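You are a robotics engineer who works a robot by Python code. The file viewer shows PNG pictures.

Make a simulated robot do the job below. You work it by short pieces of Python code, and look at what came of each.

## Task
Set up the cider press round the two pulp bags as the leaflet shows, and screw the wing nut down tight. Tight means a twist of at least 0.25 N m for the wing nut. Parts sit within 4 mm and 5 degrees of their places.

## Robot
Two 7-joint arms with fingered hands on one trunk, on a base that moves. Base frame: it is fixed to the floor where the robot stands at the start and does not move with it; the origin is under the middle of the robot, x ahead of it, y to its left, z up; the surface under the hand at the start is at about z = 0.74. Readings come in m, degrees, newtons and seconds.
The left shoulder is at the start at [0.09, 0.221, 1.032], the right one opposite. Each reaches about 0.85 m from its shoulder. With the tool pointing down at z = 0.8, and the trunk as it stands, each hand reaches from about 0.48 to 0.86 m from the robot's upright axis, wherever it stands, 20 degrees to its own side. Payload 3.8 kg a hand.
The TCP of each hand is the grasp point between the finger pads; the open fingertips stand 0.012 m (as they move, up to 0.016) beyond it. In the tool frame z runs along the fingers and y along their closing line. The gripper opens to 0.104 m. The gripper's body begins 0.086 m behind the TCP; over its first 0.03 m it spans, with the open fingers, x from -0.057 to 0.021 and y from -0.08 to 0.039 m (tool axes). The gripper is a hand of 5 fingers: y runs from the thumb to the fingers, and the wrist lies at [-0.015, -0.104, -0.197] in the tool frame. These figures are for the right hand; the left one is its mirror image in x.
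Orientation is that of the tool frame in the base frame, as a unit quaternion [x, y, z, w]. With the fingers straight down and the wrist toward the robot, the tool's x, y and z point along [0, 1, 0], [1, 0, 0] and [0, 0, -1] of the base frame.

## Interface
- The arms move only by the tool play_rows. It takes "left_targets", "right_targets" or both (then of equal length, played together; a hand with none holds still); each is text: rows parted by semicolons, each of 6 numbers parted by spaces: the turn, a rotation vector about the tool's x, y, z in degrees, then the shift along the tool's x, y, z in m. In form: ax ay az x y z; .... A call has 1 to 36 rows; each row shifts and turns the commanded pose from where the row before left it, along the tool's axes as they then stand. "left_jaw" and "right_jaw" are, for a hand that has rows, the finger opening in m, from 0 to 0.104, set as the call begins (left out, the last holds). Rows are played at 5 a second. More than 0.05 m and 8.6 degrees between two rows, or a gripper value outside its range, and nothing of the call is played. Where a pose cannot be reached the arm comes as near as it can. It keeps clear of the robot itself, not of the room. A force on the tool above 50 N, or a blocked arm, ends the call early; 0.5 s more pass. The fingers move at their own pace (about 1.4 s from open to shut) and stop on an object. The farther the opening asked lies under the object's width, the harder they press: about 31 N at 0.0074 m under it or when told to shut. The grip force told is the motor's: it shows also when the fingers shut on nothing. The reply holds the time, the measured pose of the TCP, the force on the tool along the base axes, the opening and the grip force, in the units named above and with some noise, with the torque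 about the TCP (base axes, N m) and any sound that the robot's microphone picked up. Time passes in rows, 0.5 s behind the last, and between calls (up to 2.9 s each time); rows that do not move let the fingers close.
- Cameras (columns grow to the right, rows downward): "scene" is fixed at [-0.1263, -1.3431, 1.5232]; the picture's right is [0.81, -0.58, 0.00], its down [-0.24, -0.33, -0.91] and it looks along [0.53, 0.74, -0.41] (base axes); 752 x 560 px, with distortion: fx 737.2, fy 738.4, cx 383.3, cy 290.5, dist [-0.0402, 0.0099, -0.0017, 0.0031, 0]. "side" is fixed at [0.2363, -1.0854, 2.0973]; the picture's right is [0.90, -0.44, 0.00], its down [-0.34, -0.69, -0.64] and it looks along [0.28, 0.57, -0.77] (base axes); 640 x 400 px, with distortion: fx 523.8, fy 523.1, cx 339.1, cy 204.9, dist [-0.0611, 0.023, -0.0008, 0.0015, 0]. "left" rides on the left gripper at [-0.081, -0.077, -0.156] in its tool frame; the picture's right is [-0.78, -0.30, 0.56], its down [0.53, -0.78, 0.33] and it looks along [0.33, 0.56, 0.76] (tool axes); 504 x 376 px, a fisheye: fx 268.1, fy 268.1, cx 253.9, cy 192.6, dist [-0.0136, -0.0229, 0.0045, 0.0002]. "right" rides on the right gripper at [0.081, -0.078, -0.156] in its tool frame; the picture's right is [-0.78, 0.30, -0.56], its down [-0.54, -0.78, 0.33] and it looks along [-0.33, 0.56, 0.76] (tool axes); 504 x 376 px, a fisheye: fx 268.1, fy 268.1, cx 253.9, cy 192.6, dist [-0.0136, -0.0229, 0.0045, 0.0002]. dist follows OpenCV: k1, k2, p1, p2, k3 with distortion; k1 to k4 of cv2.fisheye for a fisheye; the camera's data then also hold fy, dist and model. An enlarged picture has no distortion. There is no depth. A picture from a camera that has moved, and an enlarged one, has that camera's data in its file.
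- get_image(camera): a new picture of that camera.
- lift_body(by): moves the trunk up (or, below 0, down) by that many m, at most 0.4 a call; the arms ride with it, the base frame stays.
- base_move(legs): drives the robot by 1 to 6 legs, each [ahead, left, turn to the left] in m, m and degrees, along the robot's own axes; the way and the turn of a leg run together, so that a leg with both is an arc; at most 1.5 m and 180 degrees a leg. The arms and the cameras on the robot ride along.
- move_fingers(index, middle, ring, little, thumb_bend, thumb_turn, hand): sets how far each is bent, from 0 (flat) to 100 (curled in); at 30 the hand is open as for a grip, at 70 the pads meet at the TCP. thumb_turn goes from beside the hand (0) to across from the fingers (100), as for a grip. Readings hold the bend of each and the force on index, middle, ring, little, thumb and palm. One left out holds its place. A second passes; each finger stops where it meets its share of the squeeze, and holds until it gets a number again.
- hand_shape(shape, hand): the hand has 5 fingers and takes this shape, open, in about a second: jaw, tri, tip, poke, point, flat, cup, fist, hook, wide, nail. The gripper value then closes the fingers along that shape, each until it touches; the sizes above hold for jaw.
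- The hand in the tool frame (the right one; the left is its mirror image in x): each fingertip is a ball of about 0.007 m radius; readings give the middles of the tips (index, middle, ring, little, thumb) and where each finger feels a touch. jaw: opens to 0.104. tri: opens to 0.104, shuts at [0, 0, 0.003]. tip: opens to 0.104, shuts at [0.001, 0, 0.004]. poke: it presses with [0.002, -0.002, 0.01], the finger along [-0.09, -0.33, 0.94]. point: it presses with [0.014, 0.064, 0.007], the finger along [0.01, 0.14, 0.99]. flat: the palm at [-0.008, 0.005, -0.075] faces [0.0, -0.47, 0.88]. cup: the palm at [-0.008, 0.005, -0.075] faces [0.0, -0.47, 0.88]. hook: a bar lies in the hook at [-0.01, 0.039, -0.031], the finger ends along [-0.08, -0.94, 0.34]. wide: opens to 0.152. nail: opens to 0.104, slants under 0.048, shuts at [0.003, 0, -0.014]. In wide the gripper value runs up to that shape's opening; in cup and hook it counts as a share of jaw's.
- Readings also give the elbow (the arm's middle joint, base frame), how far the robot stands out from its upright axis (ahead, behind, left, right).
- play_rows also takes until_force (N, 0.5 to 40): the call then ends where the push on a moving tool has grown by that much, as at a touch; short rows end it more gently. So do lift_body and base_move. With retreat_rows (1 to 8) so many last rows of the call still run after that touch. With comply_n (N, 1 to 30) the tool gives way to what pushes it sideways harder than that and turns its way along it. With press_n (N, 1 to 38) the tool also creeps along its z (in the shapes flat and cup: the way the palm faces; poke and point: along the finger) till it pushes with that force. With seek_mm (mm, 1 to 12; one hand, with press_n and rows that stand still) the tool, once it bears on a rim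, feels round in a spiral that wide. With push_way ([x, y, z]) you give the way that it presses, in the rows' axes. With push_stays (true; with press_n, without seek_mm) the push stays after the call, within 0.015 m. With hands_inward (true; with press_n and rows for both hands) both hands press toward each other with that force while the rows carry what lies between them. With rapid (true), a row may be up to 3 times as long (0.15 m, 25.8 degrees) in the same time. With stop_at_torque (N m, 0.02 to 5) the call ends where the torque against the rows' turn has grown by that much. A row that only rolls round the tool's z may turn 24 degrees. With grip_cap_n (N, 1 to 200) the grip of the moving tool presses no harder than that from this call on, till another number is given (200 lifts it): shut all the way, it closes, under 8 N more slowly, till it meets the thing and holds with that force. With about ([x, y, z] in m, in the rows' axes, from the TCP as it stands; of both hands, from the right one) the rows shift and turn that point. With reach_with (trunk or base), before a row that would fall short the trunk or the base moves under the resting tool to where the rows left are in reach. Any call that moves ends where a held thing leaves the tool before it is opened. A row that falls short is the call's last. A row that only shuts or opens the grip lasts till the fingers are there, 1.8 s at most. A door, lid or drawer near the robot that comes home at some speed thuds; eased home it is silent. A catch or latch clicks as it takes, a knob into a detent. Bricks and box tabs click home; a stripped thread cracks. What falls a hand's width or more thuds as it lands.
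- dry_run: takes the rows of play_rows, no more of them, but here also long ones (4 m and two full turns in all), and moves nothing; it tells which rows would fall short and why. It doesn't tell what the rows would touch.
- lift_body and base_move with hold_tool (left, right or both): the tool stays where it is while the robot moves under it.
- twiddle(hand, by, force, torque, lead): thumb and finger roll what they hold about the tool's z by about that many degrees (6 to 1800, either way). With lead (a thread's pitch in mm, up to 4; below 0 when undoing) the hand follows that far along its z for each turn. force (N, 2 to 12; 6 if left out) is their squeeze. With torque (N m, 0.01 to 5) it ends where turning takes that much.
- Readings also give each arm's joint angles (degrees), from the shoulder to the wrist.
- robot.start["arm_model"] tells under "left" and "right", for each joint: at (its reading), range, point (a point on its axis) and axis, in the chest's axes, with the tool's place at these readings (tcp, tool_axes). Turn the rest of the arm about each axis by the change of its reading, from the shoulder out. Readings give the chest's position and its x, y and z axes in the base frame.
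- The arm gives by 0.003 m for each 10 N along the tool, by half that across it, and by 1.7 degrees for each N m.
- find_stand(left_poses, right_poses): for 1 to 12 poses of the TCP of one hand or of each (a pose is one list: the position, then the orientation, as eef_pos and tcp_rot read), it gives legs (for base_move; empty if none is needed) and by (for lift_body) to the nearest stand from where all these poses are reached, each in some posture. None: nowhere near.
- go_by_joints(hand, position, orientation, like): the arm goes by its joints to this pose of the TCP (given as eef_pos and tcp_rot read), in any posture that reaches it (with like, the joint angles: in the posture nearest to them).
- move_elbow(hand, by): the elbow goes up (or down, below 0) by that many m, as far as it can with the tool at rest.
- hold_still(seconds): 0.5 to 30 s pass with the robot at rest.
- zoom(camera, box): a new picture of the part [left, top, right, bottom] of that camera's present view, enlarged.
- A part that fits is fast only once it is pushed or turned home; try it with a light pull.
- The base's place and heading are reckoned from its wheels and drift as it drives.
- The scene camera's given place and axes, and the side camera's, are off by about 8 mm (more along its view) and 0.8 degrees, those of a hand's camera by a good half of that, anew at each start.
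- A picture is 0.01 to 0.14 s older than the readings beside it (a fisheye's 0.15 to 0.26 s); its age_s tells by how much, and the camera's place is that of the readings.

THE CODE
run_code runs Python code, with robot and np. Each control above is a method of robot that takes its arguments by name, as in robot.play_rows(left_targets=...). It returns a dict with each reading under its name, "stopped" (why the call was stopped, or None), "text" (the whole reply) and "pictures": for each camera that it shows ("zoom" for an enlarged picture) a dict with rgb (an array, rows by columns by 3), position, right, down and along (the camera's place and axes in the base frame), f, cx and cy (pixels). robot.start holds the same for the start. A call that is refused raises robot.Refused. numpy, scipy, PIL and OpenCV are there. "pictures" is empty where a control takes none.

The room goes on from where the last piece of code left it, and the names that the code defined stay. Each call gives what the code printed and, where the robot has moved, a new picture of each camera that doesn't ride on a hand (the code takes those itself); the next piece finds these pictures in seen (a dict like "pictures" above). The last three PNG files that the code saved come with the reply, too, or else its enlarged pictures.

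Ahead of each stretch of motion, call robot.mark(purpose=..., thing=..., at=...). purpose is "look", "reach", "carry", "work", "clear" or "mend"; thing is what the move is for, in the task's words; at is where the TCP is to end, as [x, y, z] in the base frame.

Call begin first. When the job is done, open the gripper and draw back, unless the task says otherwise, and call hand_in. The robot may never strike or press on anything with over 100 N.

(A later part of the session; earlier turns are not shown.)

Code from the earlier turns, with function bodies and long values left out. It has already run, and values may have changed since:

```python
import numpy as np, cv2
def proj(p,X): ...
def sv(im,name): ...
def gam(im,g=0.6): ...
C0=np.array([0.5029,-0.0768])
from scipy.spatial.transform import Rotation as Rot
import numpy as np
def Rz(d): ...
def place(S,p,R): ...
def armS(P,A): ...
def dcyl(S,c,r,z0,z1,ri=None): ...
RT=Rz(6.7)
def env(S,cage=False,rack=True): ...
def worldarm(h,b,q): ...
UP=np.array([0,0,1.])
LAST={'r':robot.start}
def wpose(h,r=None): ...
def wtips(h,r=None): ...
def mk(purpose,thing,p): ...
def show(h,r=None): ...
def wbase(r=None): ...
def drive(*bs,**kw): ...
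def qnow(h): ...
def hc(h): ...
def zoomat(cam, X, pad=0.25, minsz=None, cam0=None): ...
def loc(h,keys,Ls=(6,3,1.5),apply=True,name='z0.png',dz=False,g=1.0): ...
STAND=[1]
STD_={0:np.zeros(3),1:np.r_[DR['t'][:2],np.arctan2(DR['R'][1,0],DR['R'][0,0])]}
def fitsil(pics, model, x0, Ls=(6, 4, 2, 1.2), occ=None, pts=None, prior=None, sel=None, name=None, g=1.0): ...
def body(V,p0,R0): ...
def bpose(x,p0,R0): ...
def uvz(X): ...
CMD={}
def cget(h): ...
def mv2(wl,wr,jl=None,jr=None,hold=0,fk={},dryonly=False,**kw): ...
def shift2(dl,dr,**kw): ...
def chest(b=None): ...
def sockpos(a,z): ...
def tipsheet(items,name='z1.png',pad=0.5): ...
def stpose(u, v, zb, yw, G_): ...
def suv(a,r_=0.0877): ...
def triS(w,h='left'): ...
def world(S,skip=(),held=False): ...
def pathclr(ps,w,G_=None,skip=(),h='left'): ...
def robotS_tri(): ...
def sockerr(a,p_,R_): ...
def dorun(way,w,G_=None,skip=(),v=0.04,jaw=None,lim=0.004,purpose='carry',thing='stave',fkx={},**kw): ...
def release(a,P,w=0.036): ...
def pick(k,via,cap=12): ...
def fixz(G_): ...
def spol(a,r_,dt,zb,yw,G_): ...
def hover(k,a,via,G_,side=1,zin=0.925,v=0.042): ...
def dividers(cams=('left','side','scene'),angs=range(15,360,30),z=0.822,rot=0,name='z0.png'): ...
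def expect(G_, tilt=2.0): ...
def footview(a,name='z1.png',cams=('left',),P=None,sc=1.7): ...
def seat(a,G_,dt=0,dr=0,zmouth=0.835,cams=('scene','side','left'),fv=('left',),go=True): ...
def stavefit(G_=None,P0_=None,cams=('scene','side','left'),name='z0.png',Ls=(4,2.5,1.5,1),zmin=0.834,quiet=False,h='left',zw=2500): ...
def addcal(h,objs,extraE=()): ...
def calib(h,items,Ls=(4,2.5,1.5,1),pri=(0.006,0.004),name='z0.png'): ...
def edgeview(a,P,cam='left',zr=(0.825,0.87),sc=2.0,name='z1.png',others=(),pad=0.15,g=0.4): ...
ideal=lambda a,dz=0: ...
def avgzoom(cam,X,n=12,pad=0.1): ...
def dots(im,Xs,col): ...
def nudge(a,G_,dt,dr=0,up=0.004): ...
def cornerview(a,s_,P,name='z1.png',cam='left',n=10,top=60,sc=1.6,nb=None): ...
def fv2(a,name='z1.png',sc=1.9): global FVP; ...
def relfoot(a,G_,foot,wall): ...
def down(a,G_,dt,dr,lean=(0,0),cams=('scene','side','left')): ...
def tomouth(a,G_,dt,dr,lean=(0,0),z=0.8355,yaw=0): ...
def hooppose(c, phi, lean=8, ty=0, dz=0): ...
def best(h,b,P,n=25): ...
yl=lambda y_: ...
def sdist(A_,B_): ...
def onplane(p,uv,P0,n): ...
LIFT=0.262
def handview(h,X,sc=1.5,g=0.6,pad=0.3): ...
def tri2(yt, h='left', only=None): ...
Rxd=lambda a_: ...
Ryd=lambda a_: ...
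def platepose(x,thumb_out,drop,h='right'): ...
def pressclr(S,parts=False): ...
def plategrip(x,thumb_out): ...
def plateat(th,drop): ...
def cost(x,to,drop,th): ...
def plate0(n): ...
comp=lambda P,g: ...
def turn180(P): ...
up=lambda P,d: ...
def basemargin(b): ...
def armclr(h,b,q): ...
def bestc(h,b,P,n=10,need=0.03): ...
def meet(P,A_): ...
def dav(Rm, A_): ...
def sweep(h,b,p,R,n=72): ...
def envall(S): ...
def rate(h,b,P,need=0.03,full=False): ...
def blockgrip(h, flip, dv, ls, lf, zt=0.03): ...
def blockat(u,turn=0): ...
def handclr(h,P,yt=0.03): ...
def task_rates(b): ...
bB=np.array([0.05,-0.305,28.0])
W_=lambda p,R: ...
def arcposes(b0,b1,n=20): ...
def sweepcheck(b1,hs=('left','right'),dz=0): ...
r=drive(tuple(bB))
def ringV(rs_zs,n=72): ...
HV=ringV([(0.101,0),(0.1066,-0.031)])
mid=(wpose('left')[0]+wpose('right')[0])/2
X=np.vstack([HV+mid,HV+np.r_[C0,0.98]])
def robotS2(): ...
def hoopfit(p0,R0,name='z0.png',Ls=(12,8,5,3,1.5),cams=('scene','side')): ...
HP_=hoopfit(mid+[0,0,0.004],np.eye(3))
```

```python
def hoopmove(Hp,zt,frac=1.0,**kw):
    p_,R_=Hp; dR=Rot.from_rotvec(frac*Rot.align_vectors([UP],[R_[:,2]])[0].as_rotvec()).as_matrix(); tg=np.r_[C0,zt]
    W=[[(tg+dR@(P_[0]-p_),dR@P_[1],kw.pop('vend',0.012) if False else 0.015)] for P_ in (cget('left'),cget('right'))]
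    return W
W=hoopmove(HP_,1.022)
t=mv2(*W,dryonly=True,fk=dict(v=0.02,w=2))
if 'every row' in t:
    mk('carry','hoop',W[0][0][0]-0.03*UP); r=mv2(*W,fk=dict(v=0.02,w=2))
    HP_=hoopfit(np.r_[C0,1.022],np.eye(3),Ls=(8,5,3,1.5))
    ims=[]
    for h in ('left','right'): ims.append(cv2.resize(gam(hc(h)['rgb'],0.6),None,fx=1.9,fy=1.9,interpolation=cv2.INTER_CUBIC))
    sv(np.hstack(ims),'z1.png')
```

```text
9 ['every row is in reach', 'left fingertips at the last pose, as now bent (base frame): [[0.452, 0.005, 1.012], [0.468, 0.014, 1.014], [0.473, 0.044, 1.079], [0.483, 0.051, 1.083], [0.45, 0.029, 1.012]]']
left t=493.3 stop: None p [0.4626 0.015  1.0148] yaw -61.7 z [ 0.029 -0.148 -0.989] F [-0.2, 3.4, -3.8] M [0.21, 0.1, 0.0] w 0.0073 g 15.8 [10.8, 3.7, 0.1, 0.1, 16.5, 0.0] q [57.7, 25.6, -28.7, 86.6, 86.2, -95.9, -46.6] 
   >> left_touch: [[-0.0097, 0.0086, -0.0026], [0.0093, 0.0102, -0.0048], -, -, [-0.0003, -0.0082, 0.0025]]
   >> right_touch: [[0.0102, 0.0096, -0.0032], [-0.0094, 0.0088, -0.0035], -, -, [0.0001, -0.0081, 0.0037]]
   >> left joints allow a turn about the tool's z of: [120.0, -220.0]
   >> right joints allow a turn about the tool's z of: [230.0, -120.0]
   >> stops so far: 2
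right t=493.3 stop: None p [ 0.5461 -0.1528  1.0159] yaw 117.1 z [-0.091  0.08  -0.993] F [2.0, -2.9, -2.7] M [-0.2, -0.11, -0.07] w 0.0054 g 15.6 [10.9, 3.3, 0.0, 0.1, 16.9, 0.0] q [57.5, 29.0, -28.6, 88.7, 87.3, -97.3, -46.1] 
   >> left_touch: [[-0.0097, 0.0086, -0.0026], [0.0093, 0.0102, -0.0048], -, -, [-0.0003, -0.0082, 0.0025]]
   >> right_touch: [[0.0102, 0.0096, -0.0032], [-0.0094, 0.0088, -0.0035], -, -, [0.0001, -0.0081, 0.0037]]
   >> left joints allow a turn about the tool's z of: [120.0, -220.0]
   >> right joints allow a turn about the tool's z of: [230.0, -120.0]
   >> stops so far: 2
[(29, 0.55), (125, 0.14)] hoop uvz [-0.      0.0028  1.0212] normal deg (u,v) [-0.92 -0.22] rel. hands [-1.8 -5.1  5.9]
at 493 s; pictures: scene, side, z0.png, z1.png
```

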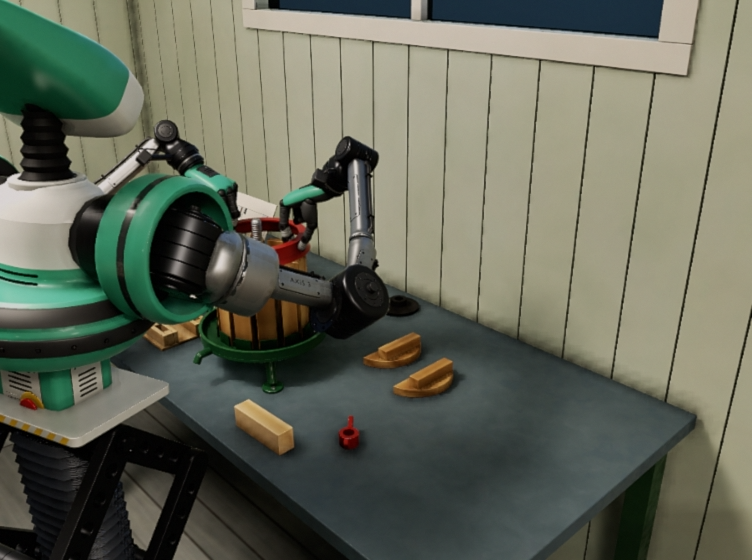

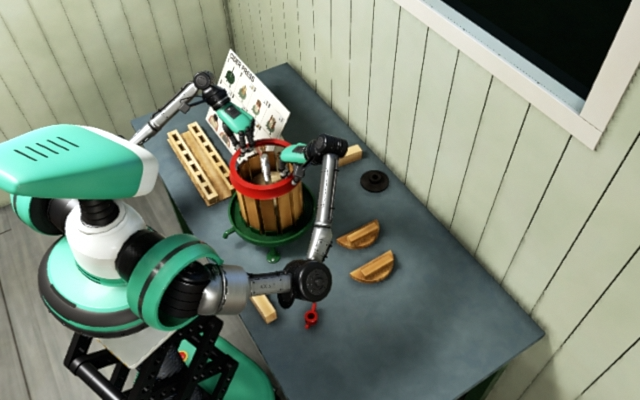

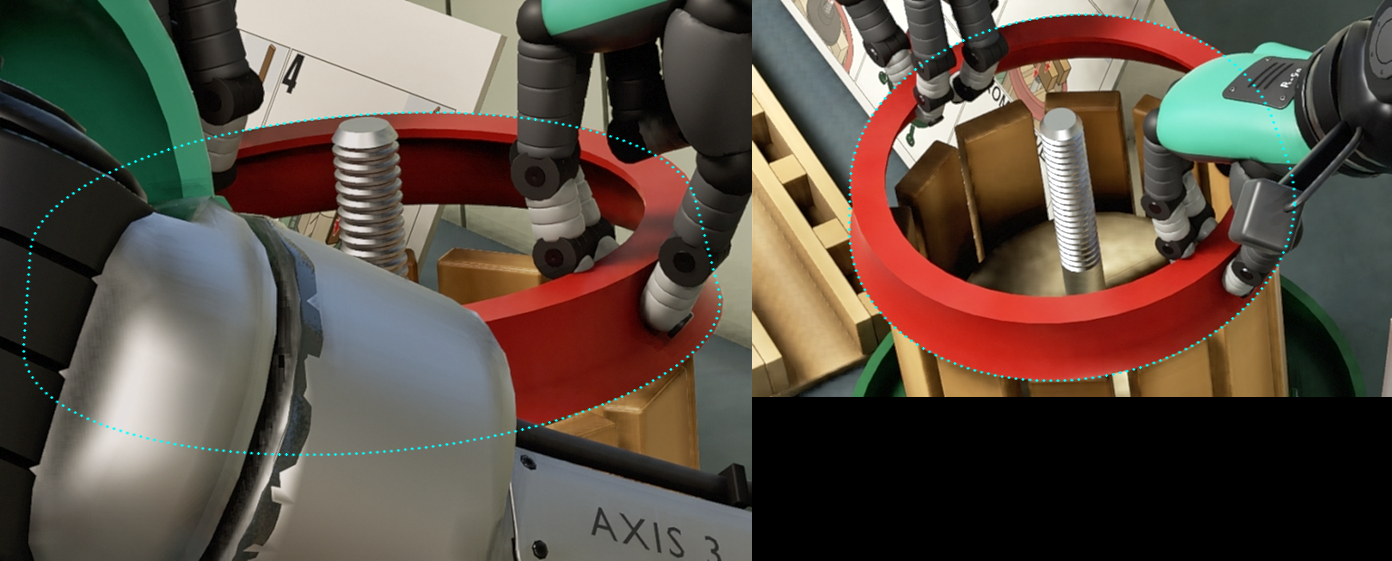

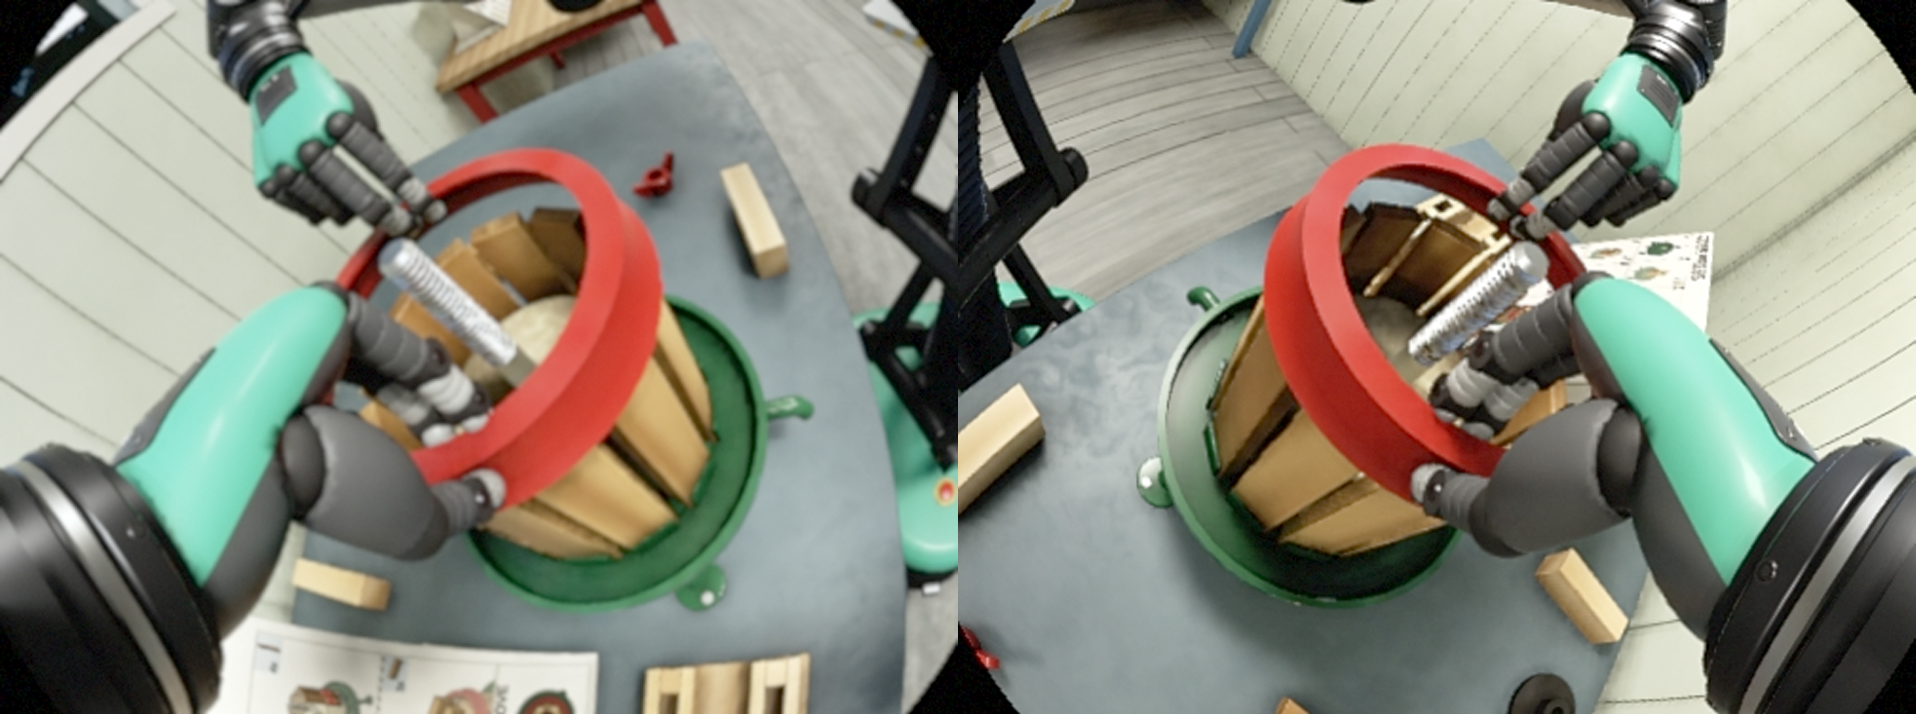

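```python
W1=hoopmove(HP_,1.013,frac=0.7); W1=[[(w[0][0]+RT@[0,0.0004,0],w[0][1],0.005)] for w in W1]
W=[w+[(w[0][0]-0.021*UP,w[0][1])] for w in W1]
r=mv2(*W,fk=dict(v=0.005,w=2,sig=0.3),until_force=3.5)
HP_=hoopfit(np.r_[C0,(wpose('left')[0][2]+wpose('right')[0][2])/2+0.006],np.eye(3),Ls=(8,5,3,1.5))
ims=[handview(h,wtips(h)[[0,1,4]],pad=1.2)[1] for h in ('left','right')]; sv(np.hstack(ims),'z1.png')
```

```text
left t=495.5 stop: stopped in row 8 (left hand): the force on the tool changed by as much as was asked; the commanded pose now lies on the row's line, as far along as the tool got p [0.4626 0.0125 0.9898] yaw -61.3 z [ 0.022 -0.154 -0.988] F [-1.4, 1.2, -1.7] M [0.2, 0.07, 0.05] w 0.0074 g 16.0 [12.1, 4.7, 0.0, 0.0, 15.4, 0.0] q [54.9, 25.8, -29.3, 86.9, 85.2, -94.0, -47.8] 
   >> left_touch: [[-0.0096, 0.0076, -0.0034], [0.0102, 0.0094, -0.0013], -, -, [-0.0003, -0.0074, 0.0034]]
   >> right_touch: [[0.0098, 0.0096, -0.0031], [-0.0086, 0.0093, -0.0045], -, -, [0.0002, -0.0081, 0.0031]]
   >> left joints allow a turn about the tool's z of: [120.0, -230.0]
   >> right joints allow a turn about the tool's z of: [230.0, -120.0]
   >> stops so far: 2
   >> stopped in row 8 (left hand): the force on the tool changed by as much as was asked; the commanded pose now lies on the row's line, as far along as the tool got
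right t=495.5 stop: stopped in row 8 (left hand): the force on the tool changed by as much as was asked; the commanded pose now lies on the row's line, as far along as the tool got p [ 0.545  -0.1561  0.9913] yaw 117.2 z [-0.103  0.077 -0.992] F [0.5, -0.7, -2.7] M [-0.17, -0.1, -0.12] w 0.0054 g 15.9 [11.8, 3.5, 0.1, 0.1, 15.5, 0.0] q [54.6, 29.5, -28.8, 88.4, 86.8, -95.8, -48.4] 
   >> left_touch: [[-0.0096, 0.0076, -0.0034], [0.0102, 0.0094, -0.0013], -, -, [-0.0003, -0.0074, 0.0034]]
   >> right_touch: [[0.0098, 0.0096, -0.0031], [-0.0086, 0.0093, -0.0045], -, -, [0.0002, -0.0081, 0.0031]]
   >> left joints allow a turn about the tool's z of: [120.0, -230.0]
   >> right joints allow a turn about the tool's z of: [230.0, -120.0]
   >> stops so far: 2
   >> stopped in row 8 (left hand): the force on the tool changed by as much as was asked; the commanded pose now lies on the row's line, as far along as the tool got
[(21, 0.25), (126, 0.11)] hoop uvz [-0.0005 -0.0006  0.9966] normal deg (u,v) [-0.23 -0.38] rel. hands [-1.4 -5.7  6. ]
at 496 s; pictures: scene, side, z0.png, z1.png
```

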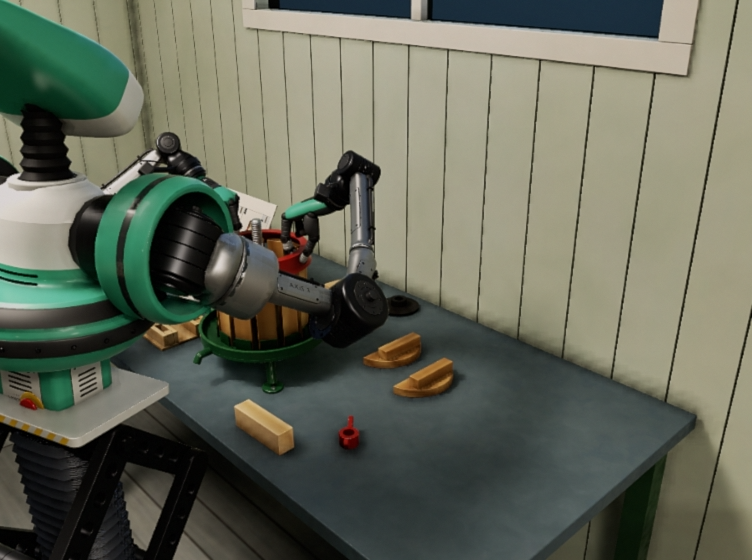

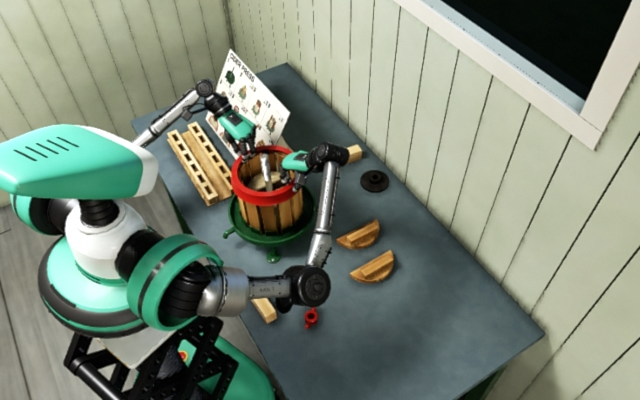

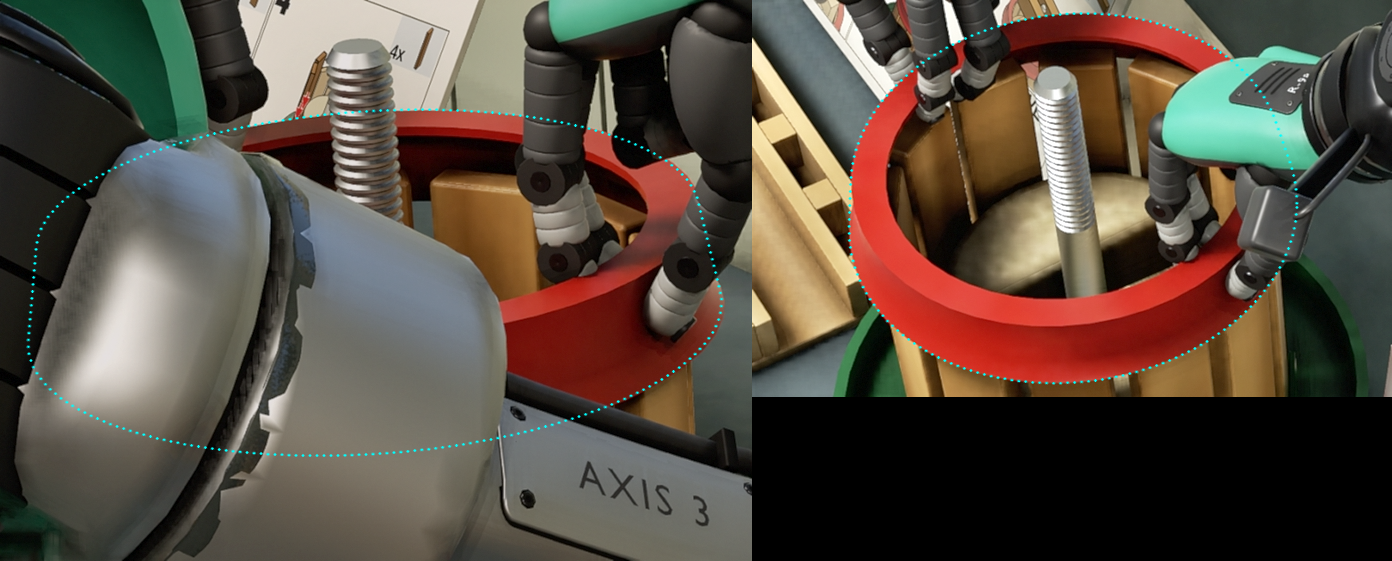

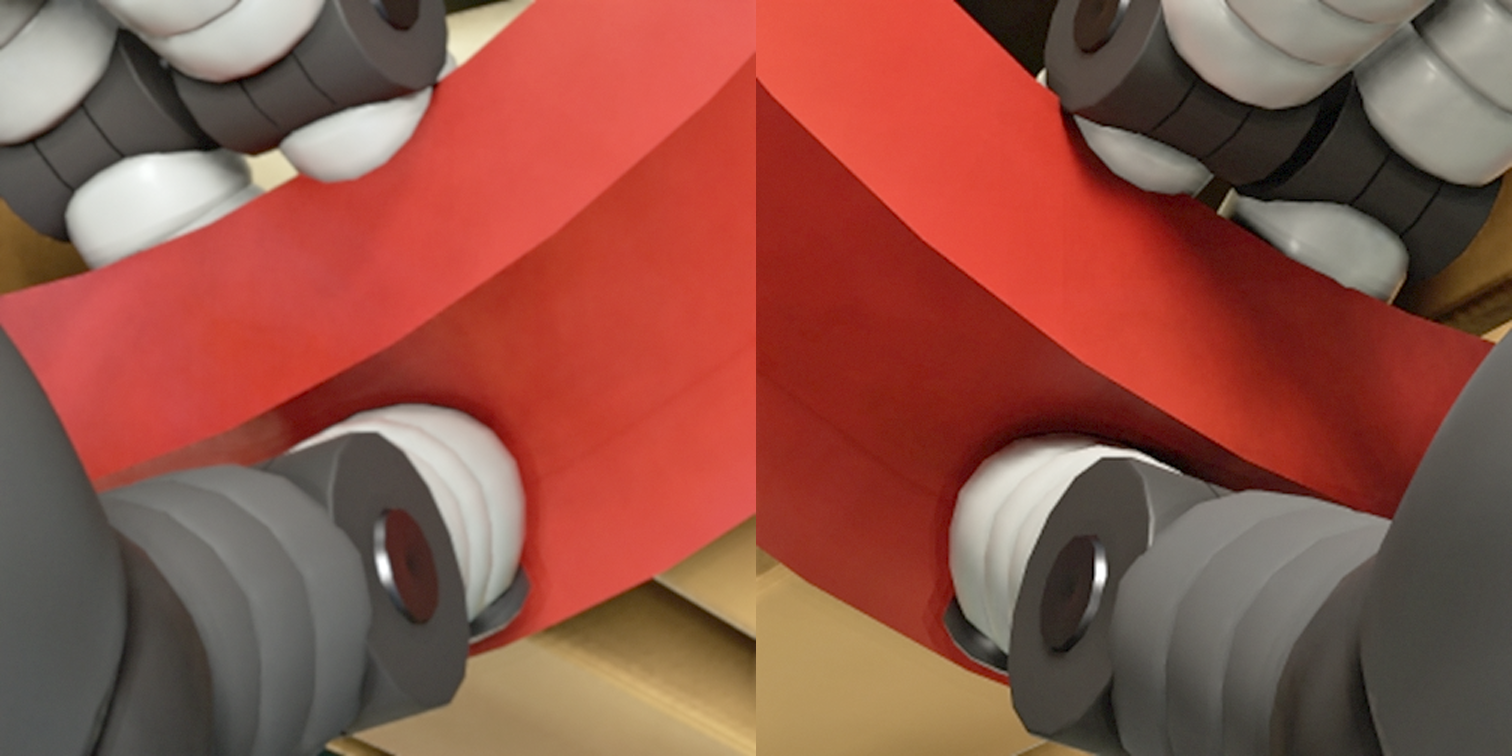

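```python
mk('clear','hoop',wpose('left')[0])
r=shift2(np.array([0,0,0.001]),np.array([0,0,0.0003]),jl=0.04,jr=0.04,hold=3)
HP_=hoopfit(np.r_[C0,0.983],np.eye(3),Ls=(8,5,3,1.5))
ims=[cv2.resize(gam(hc(h)['rgb'],0.6),None,fx=1.9,fy=1.9,interpolation=cv2.INTER_CUBIC) for h in ('left','right')]; sv(np.hstack(ims),'z1.png')
TSa=tipsheet([('scene','right',[0,1,4]),('side','right',[0,1,4])],name='z2.png')
```

```text
left t=497.9 stop: None p [0.4624 0.011  0.9903] yaw -61.5 z [ 0.026 -0.161 -0.987] F [-0.1, 0.2, 0.3] M [-0.02, -0.02, 0.0] w 0.0405 g 0.1 [0.0, 0.1, 0.0, 0.0, 0.0, 0.1] q [54.7, 25.8, -29.0, 87.0, 85.5, -94.0, -47.9] 
   >> left_mean force: [-0.12, -0.05, 0.16]
   >> right_mean force: [0.17, -0.01, -0.12]
   >> left joints allow a turn about the tool's z of: [120.0, -230.0]
   >> right joints allow a turn about the tool's z of: [230.0, -120.0]
   >> stops so far: 2
right t=497.9 stop: None p [ 0.5451 -0.1564  0.9901] yaw 117.2 z [-0.102  0.075 -0.992] F [0.3, 0.1, 1.0] M [0.02, 0.0, -0.01] w 0.0404 g 0.0 [0.1, 0.1, 0.0, 0.1, 0.1, 0.1] q [54.7, 29.4, -28.8, 88.3, 86.8, -95.8, -48.3] 
   >> left_mean force: [-0.12, -0.05, 0.16]
   >> right_mean force: [0.17, -0.01, -0.12]
   >> left joints allow a turn about the tool's z of: [120.0, -230.0]
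   >> right joints allow a turn about the tool's z of: [230.0, -120.0]
   >> stops so far: 2
[(29, 0.17), (123, 0.11)] hoop uvz [ 0.0002 -0.0007  0.9815] normal deg (u,v) [-0.41 -0.6 ] rel. hands [-0.6 -4.7 -8.7]
scene right (561, 752, 3) [[284.0, 267.0], [321.0, 248.0], [469.0, 312.0]] px/mm 3.5227187271377858
side right (397, 640, 3) [[260.0, 178.0], [291.0, 154.0], [381.0, 241.0]] px/mm 2.4764512141479833
at 498 s; pictures: scene, side, z0.png, z1.png, z2.png
```

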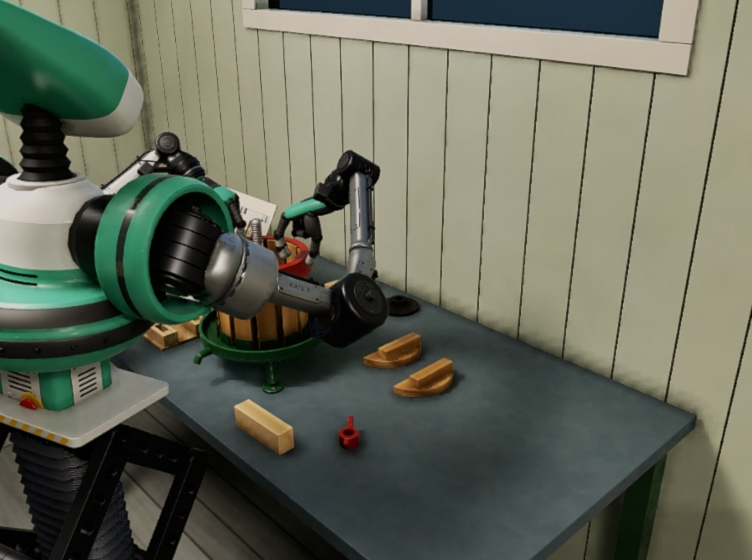

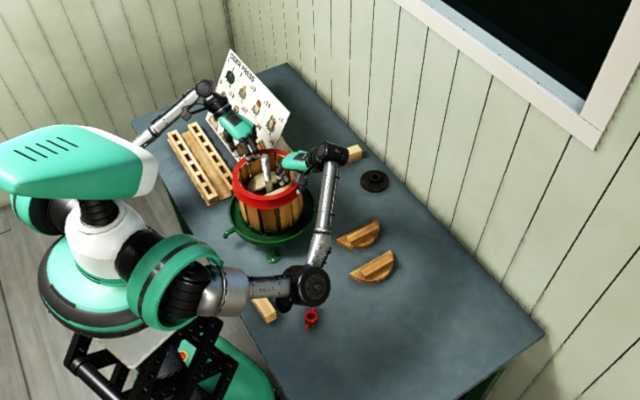

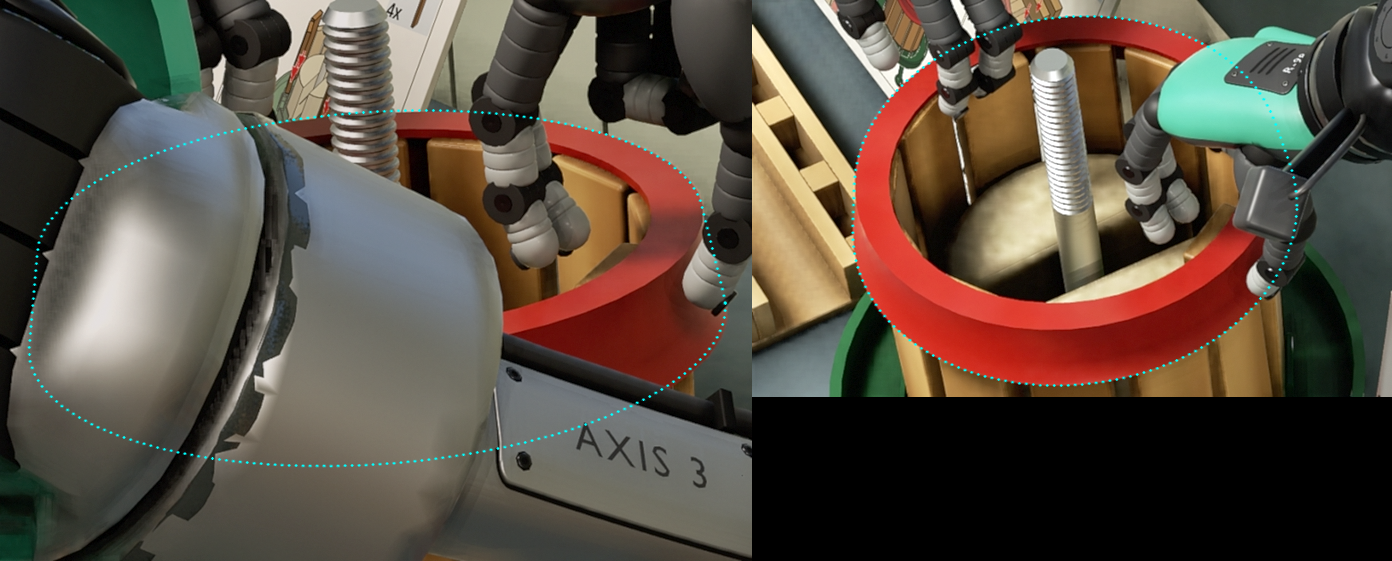

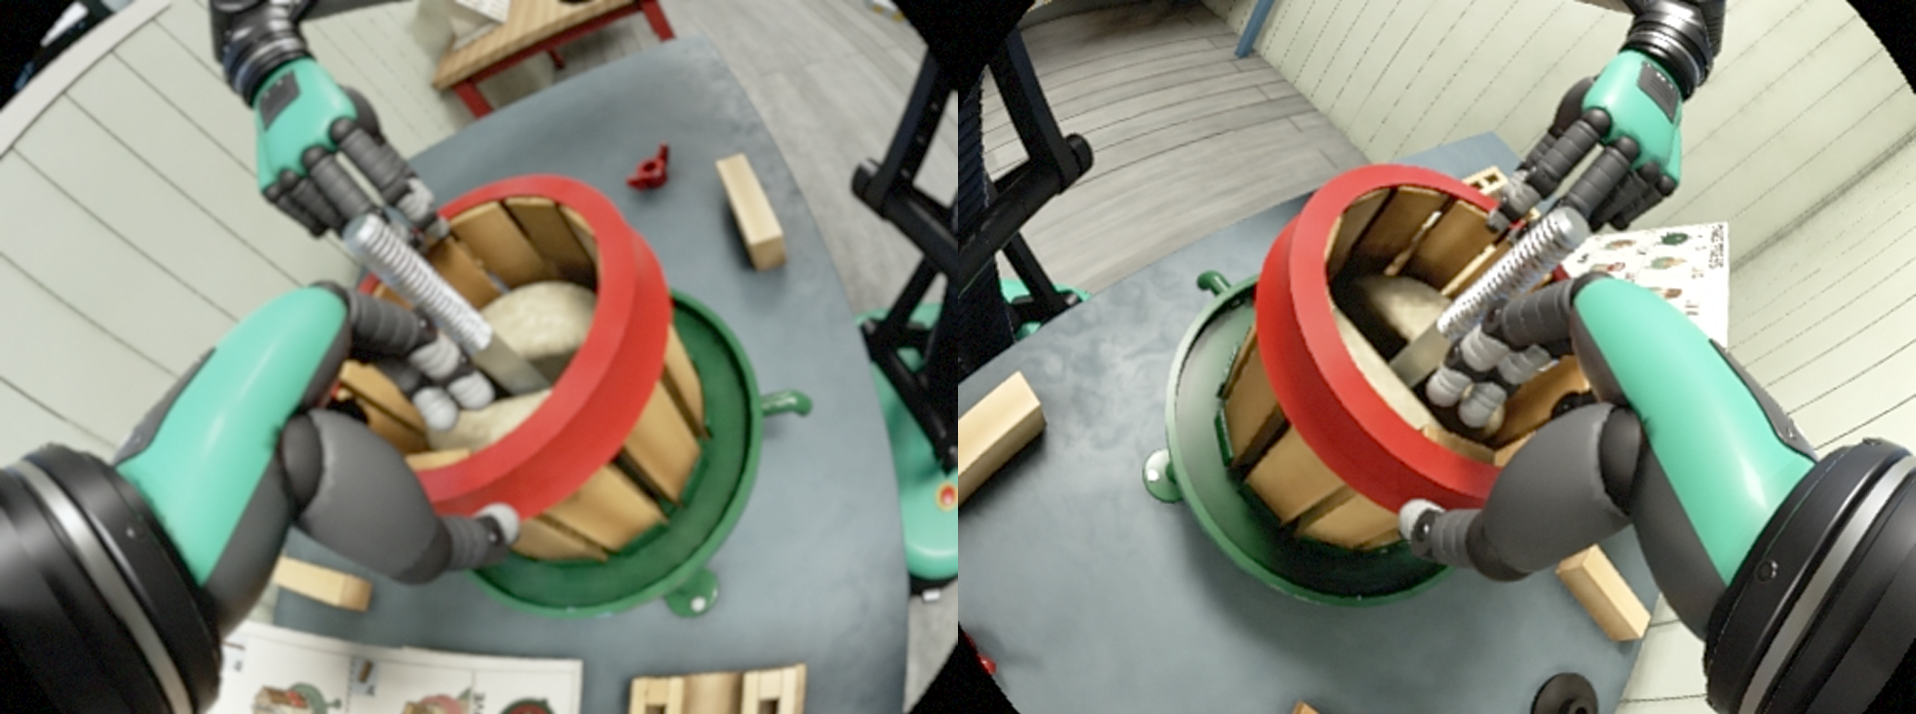

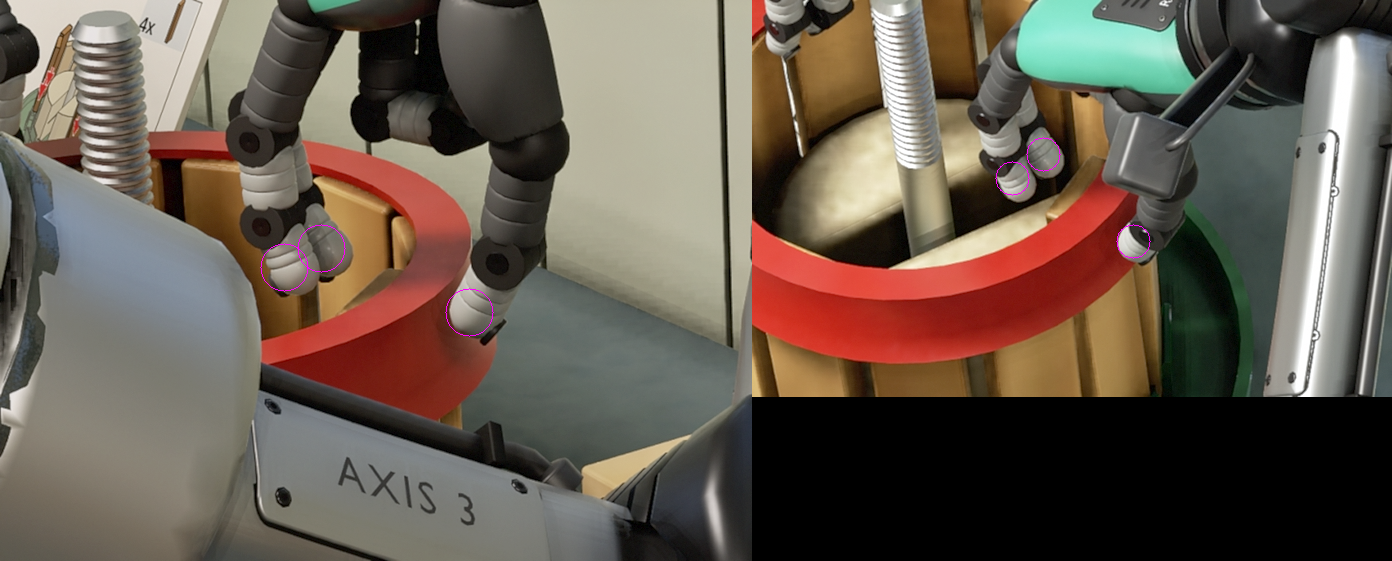

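```python
def topview(cam,X=None,sc=1.9,g=0.55,pad=0.03,draw=True):
    p=zoomat(cam,ringV([(0.09,0)],12)+np.r_[C0,0.979] if X is None else X,pad=pad); im=cv2.resize(np.ascontiguousarray(gam(p['rgb'],g)),None,fx=sc,fy=sc,interpolation=cv2.INTER_CUBIC)
    if draw:
        for a_ in range(0,360,30):
            for u in proj(p,np.array([np.r_[C0,0.979]+Rz(6.7+a_)@[0.0807,t_,0] for t_ in np.linspace(-0.0186,0.0186,7)])): cv2.circle(im,(int(u[0]*sc),int(u[1]*sc)),1,(0,255,255),-1)
    return p,im
p,im=topview('side',sc=2.4); sv(im,'z0.png')
Xs=np.array([sockpos(a_,z_) for a_ in (-90,-30) for z_ in (0.94,0.985)])
p,im=topview('left',Xs,pad=0.15); p2,im2=topview('right',Xs,pad=0.15); sv(np.hstack([im,im2]),'z1.png')
Xs=np.array([sockpos(a_,z_) for a_ in (80,150) for z_ in (0.94,0.985)])
p,im=topview('left',Xs,pad=0.15); p2,im2=topview('right',Xs,pad=0.15); sv(np.hstack([im,im2]),'z2.png')
```

```text
at 498 s; pictures: z0.png, z1.png, z2.png
```

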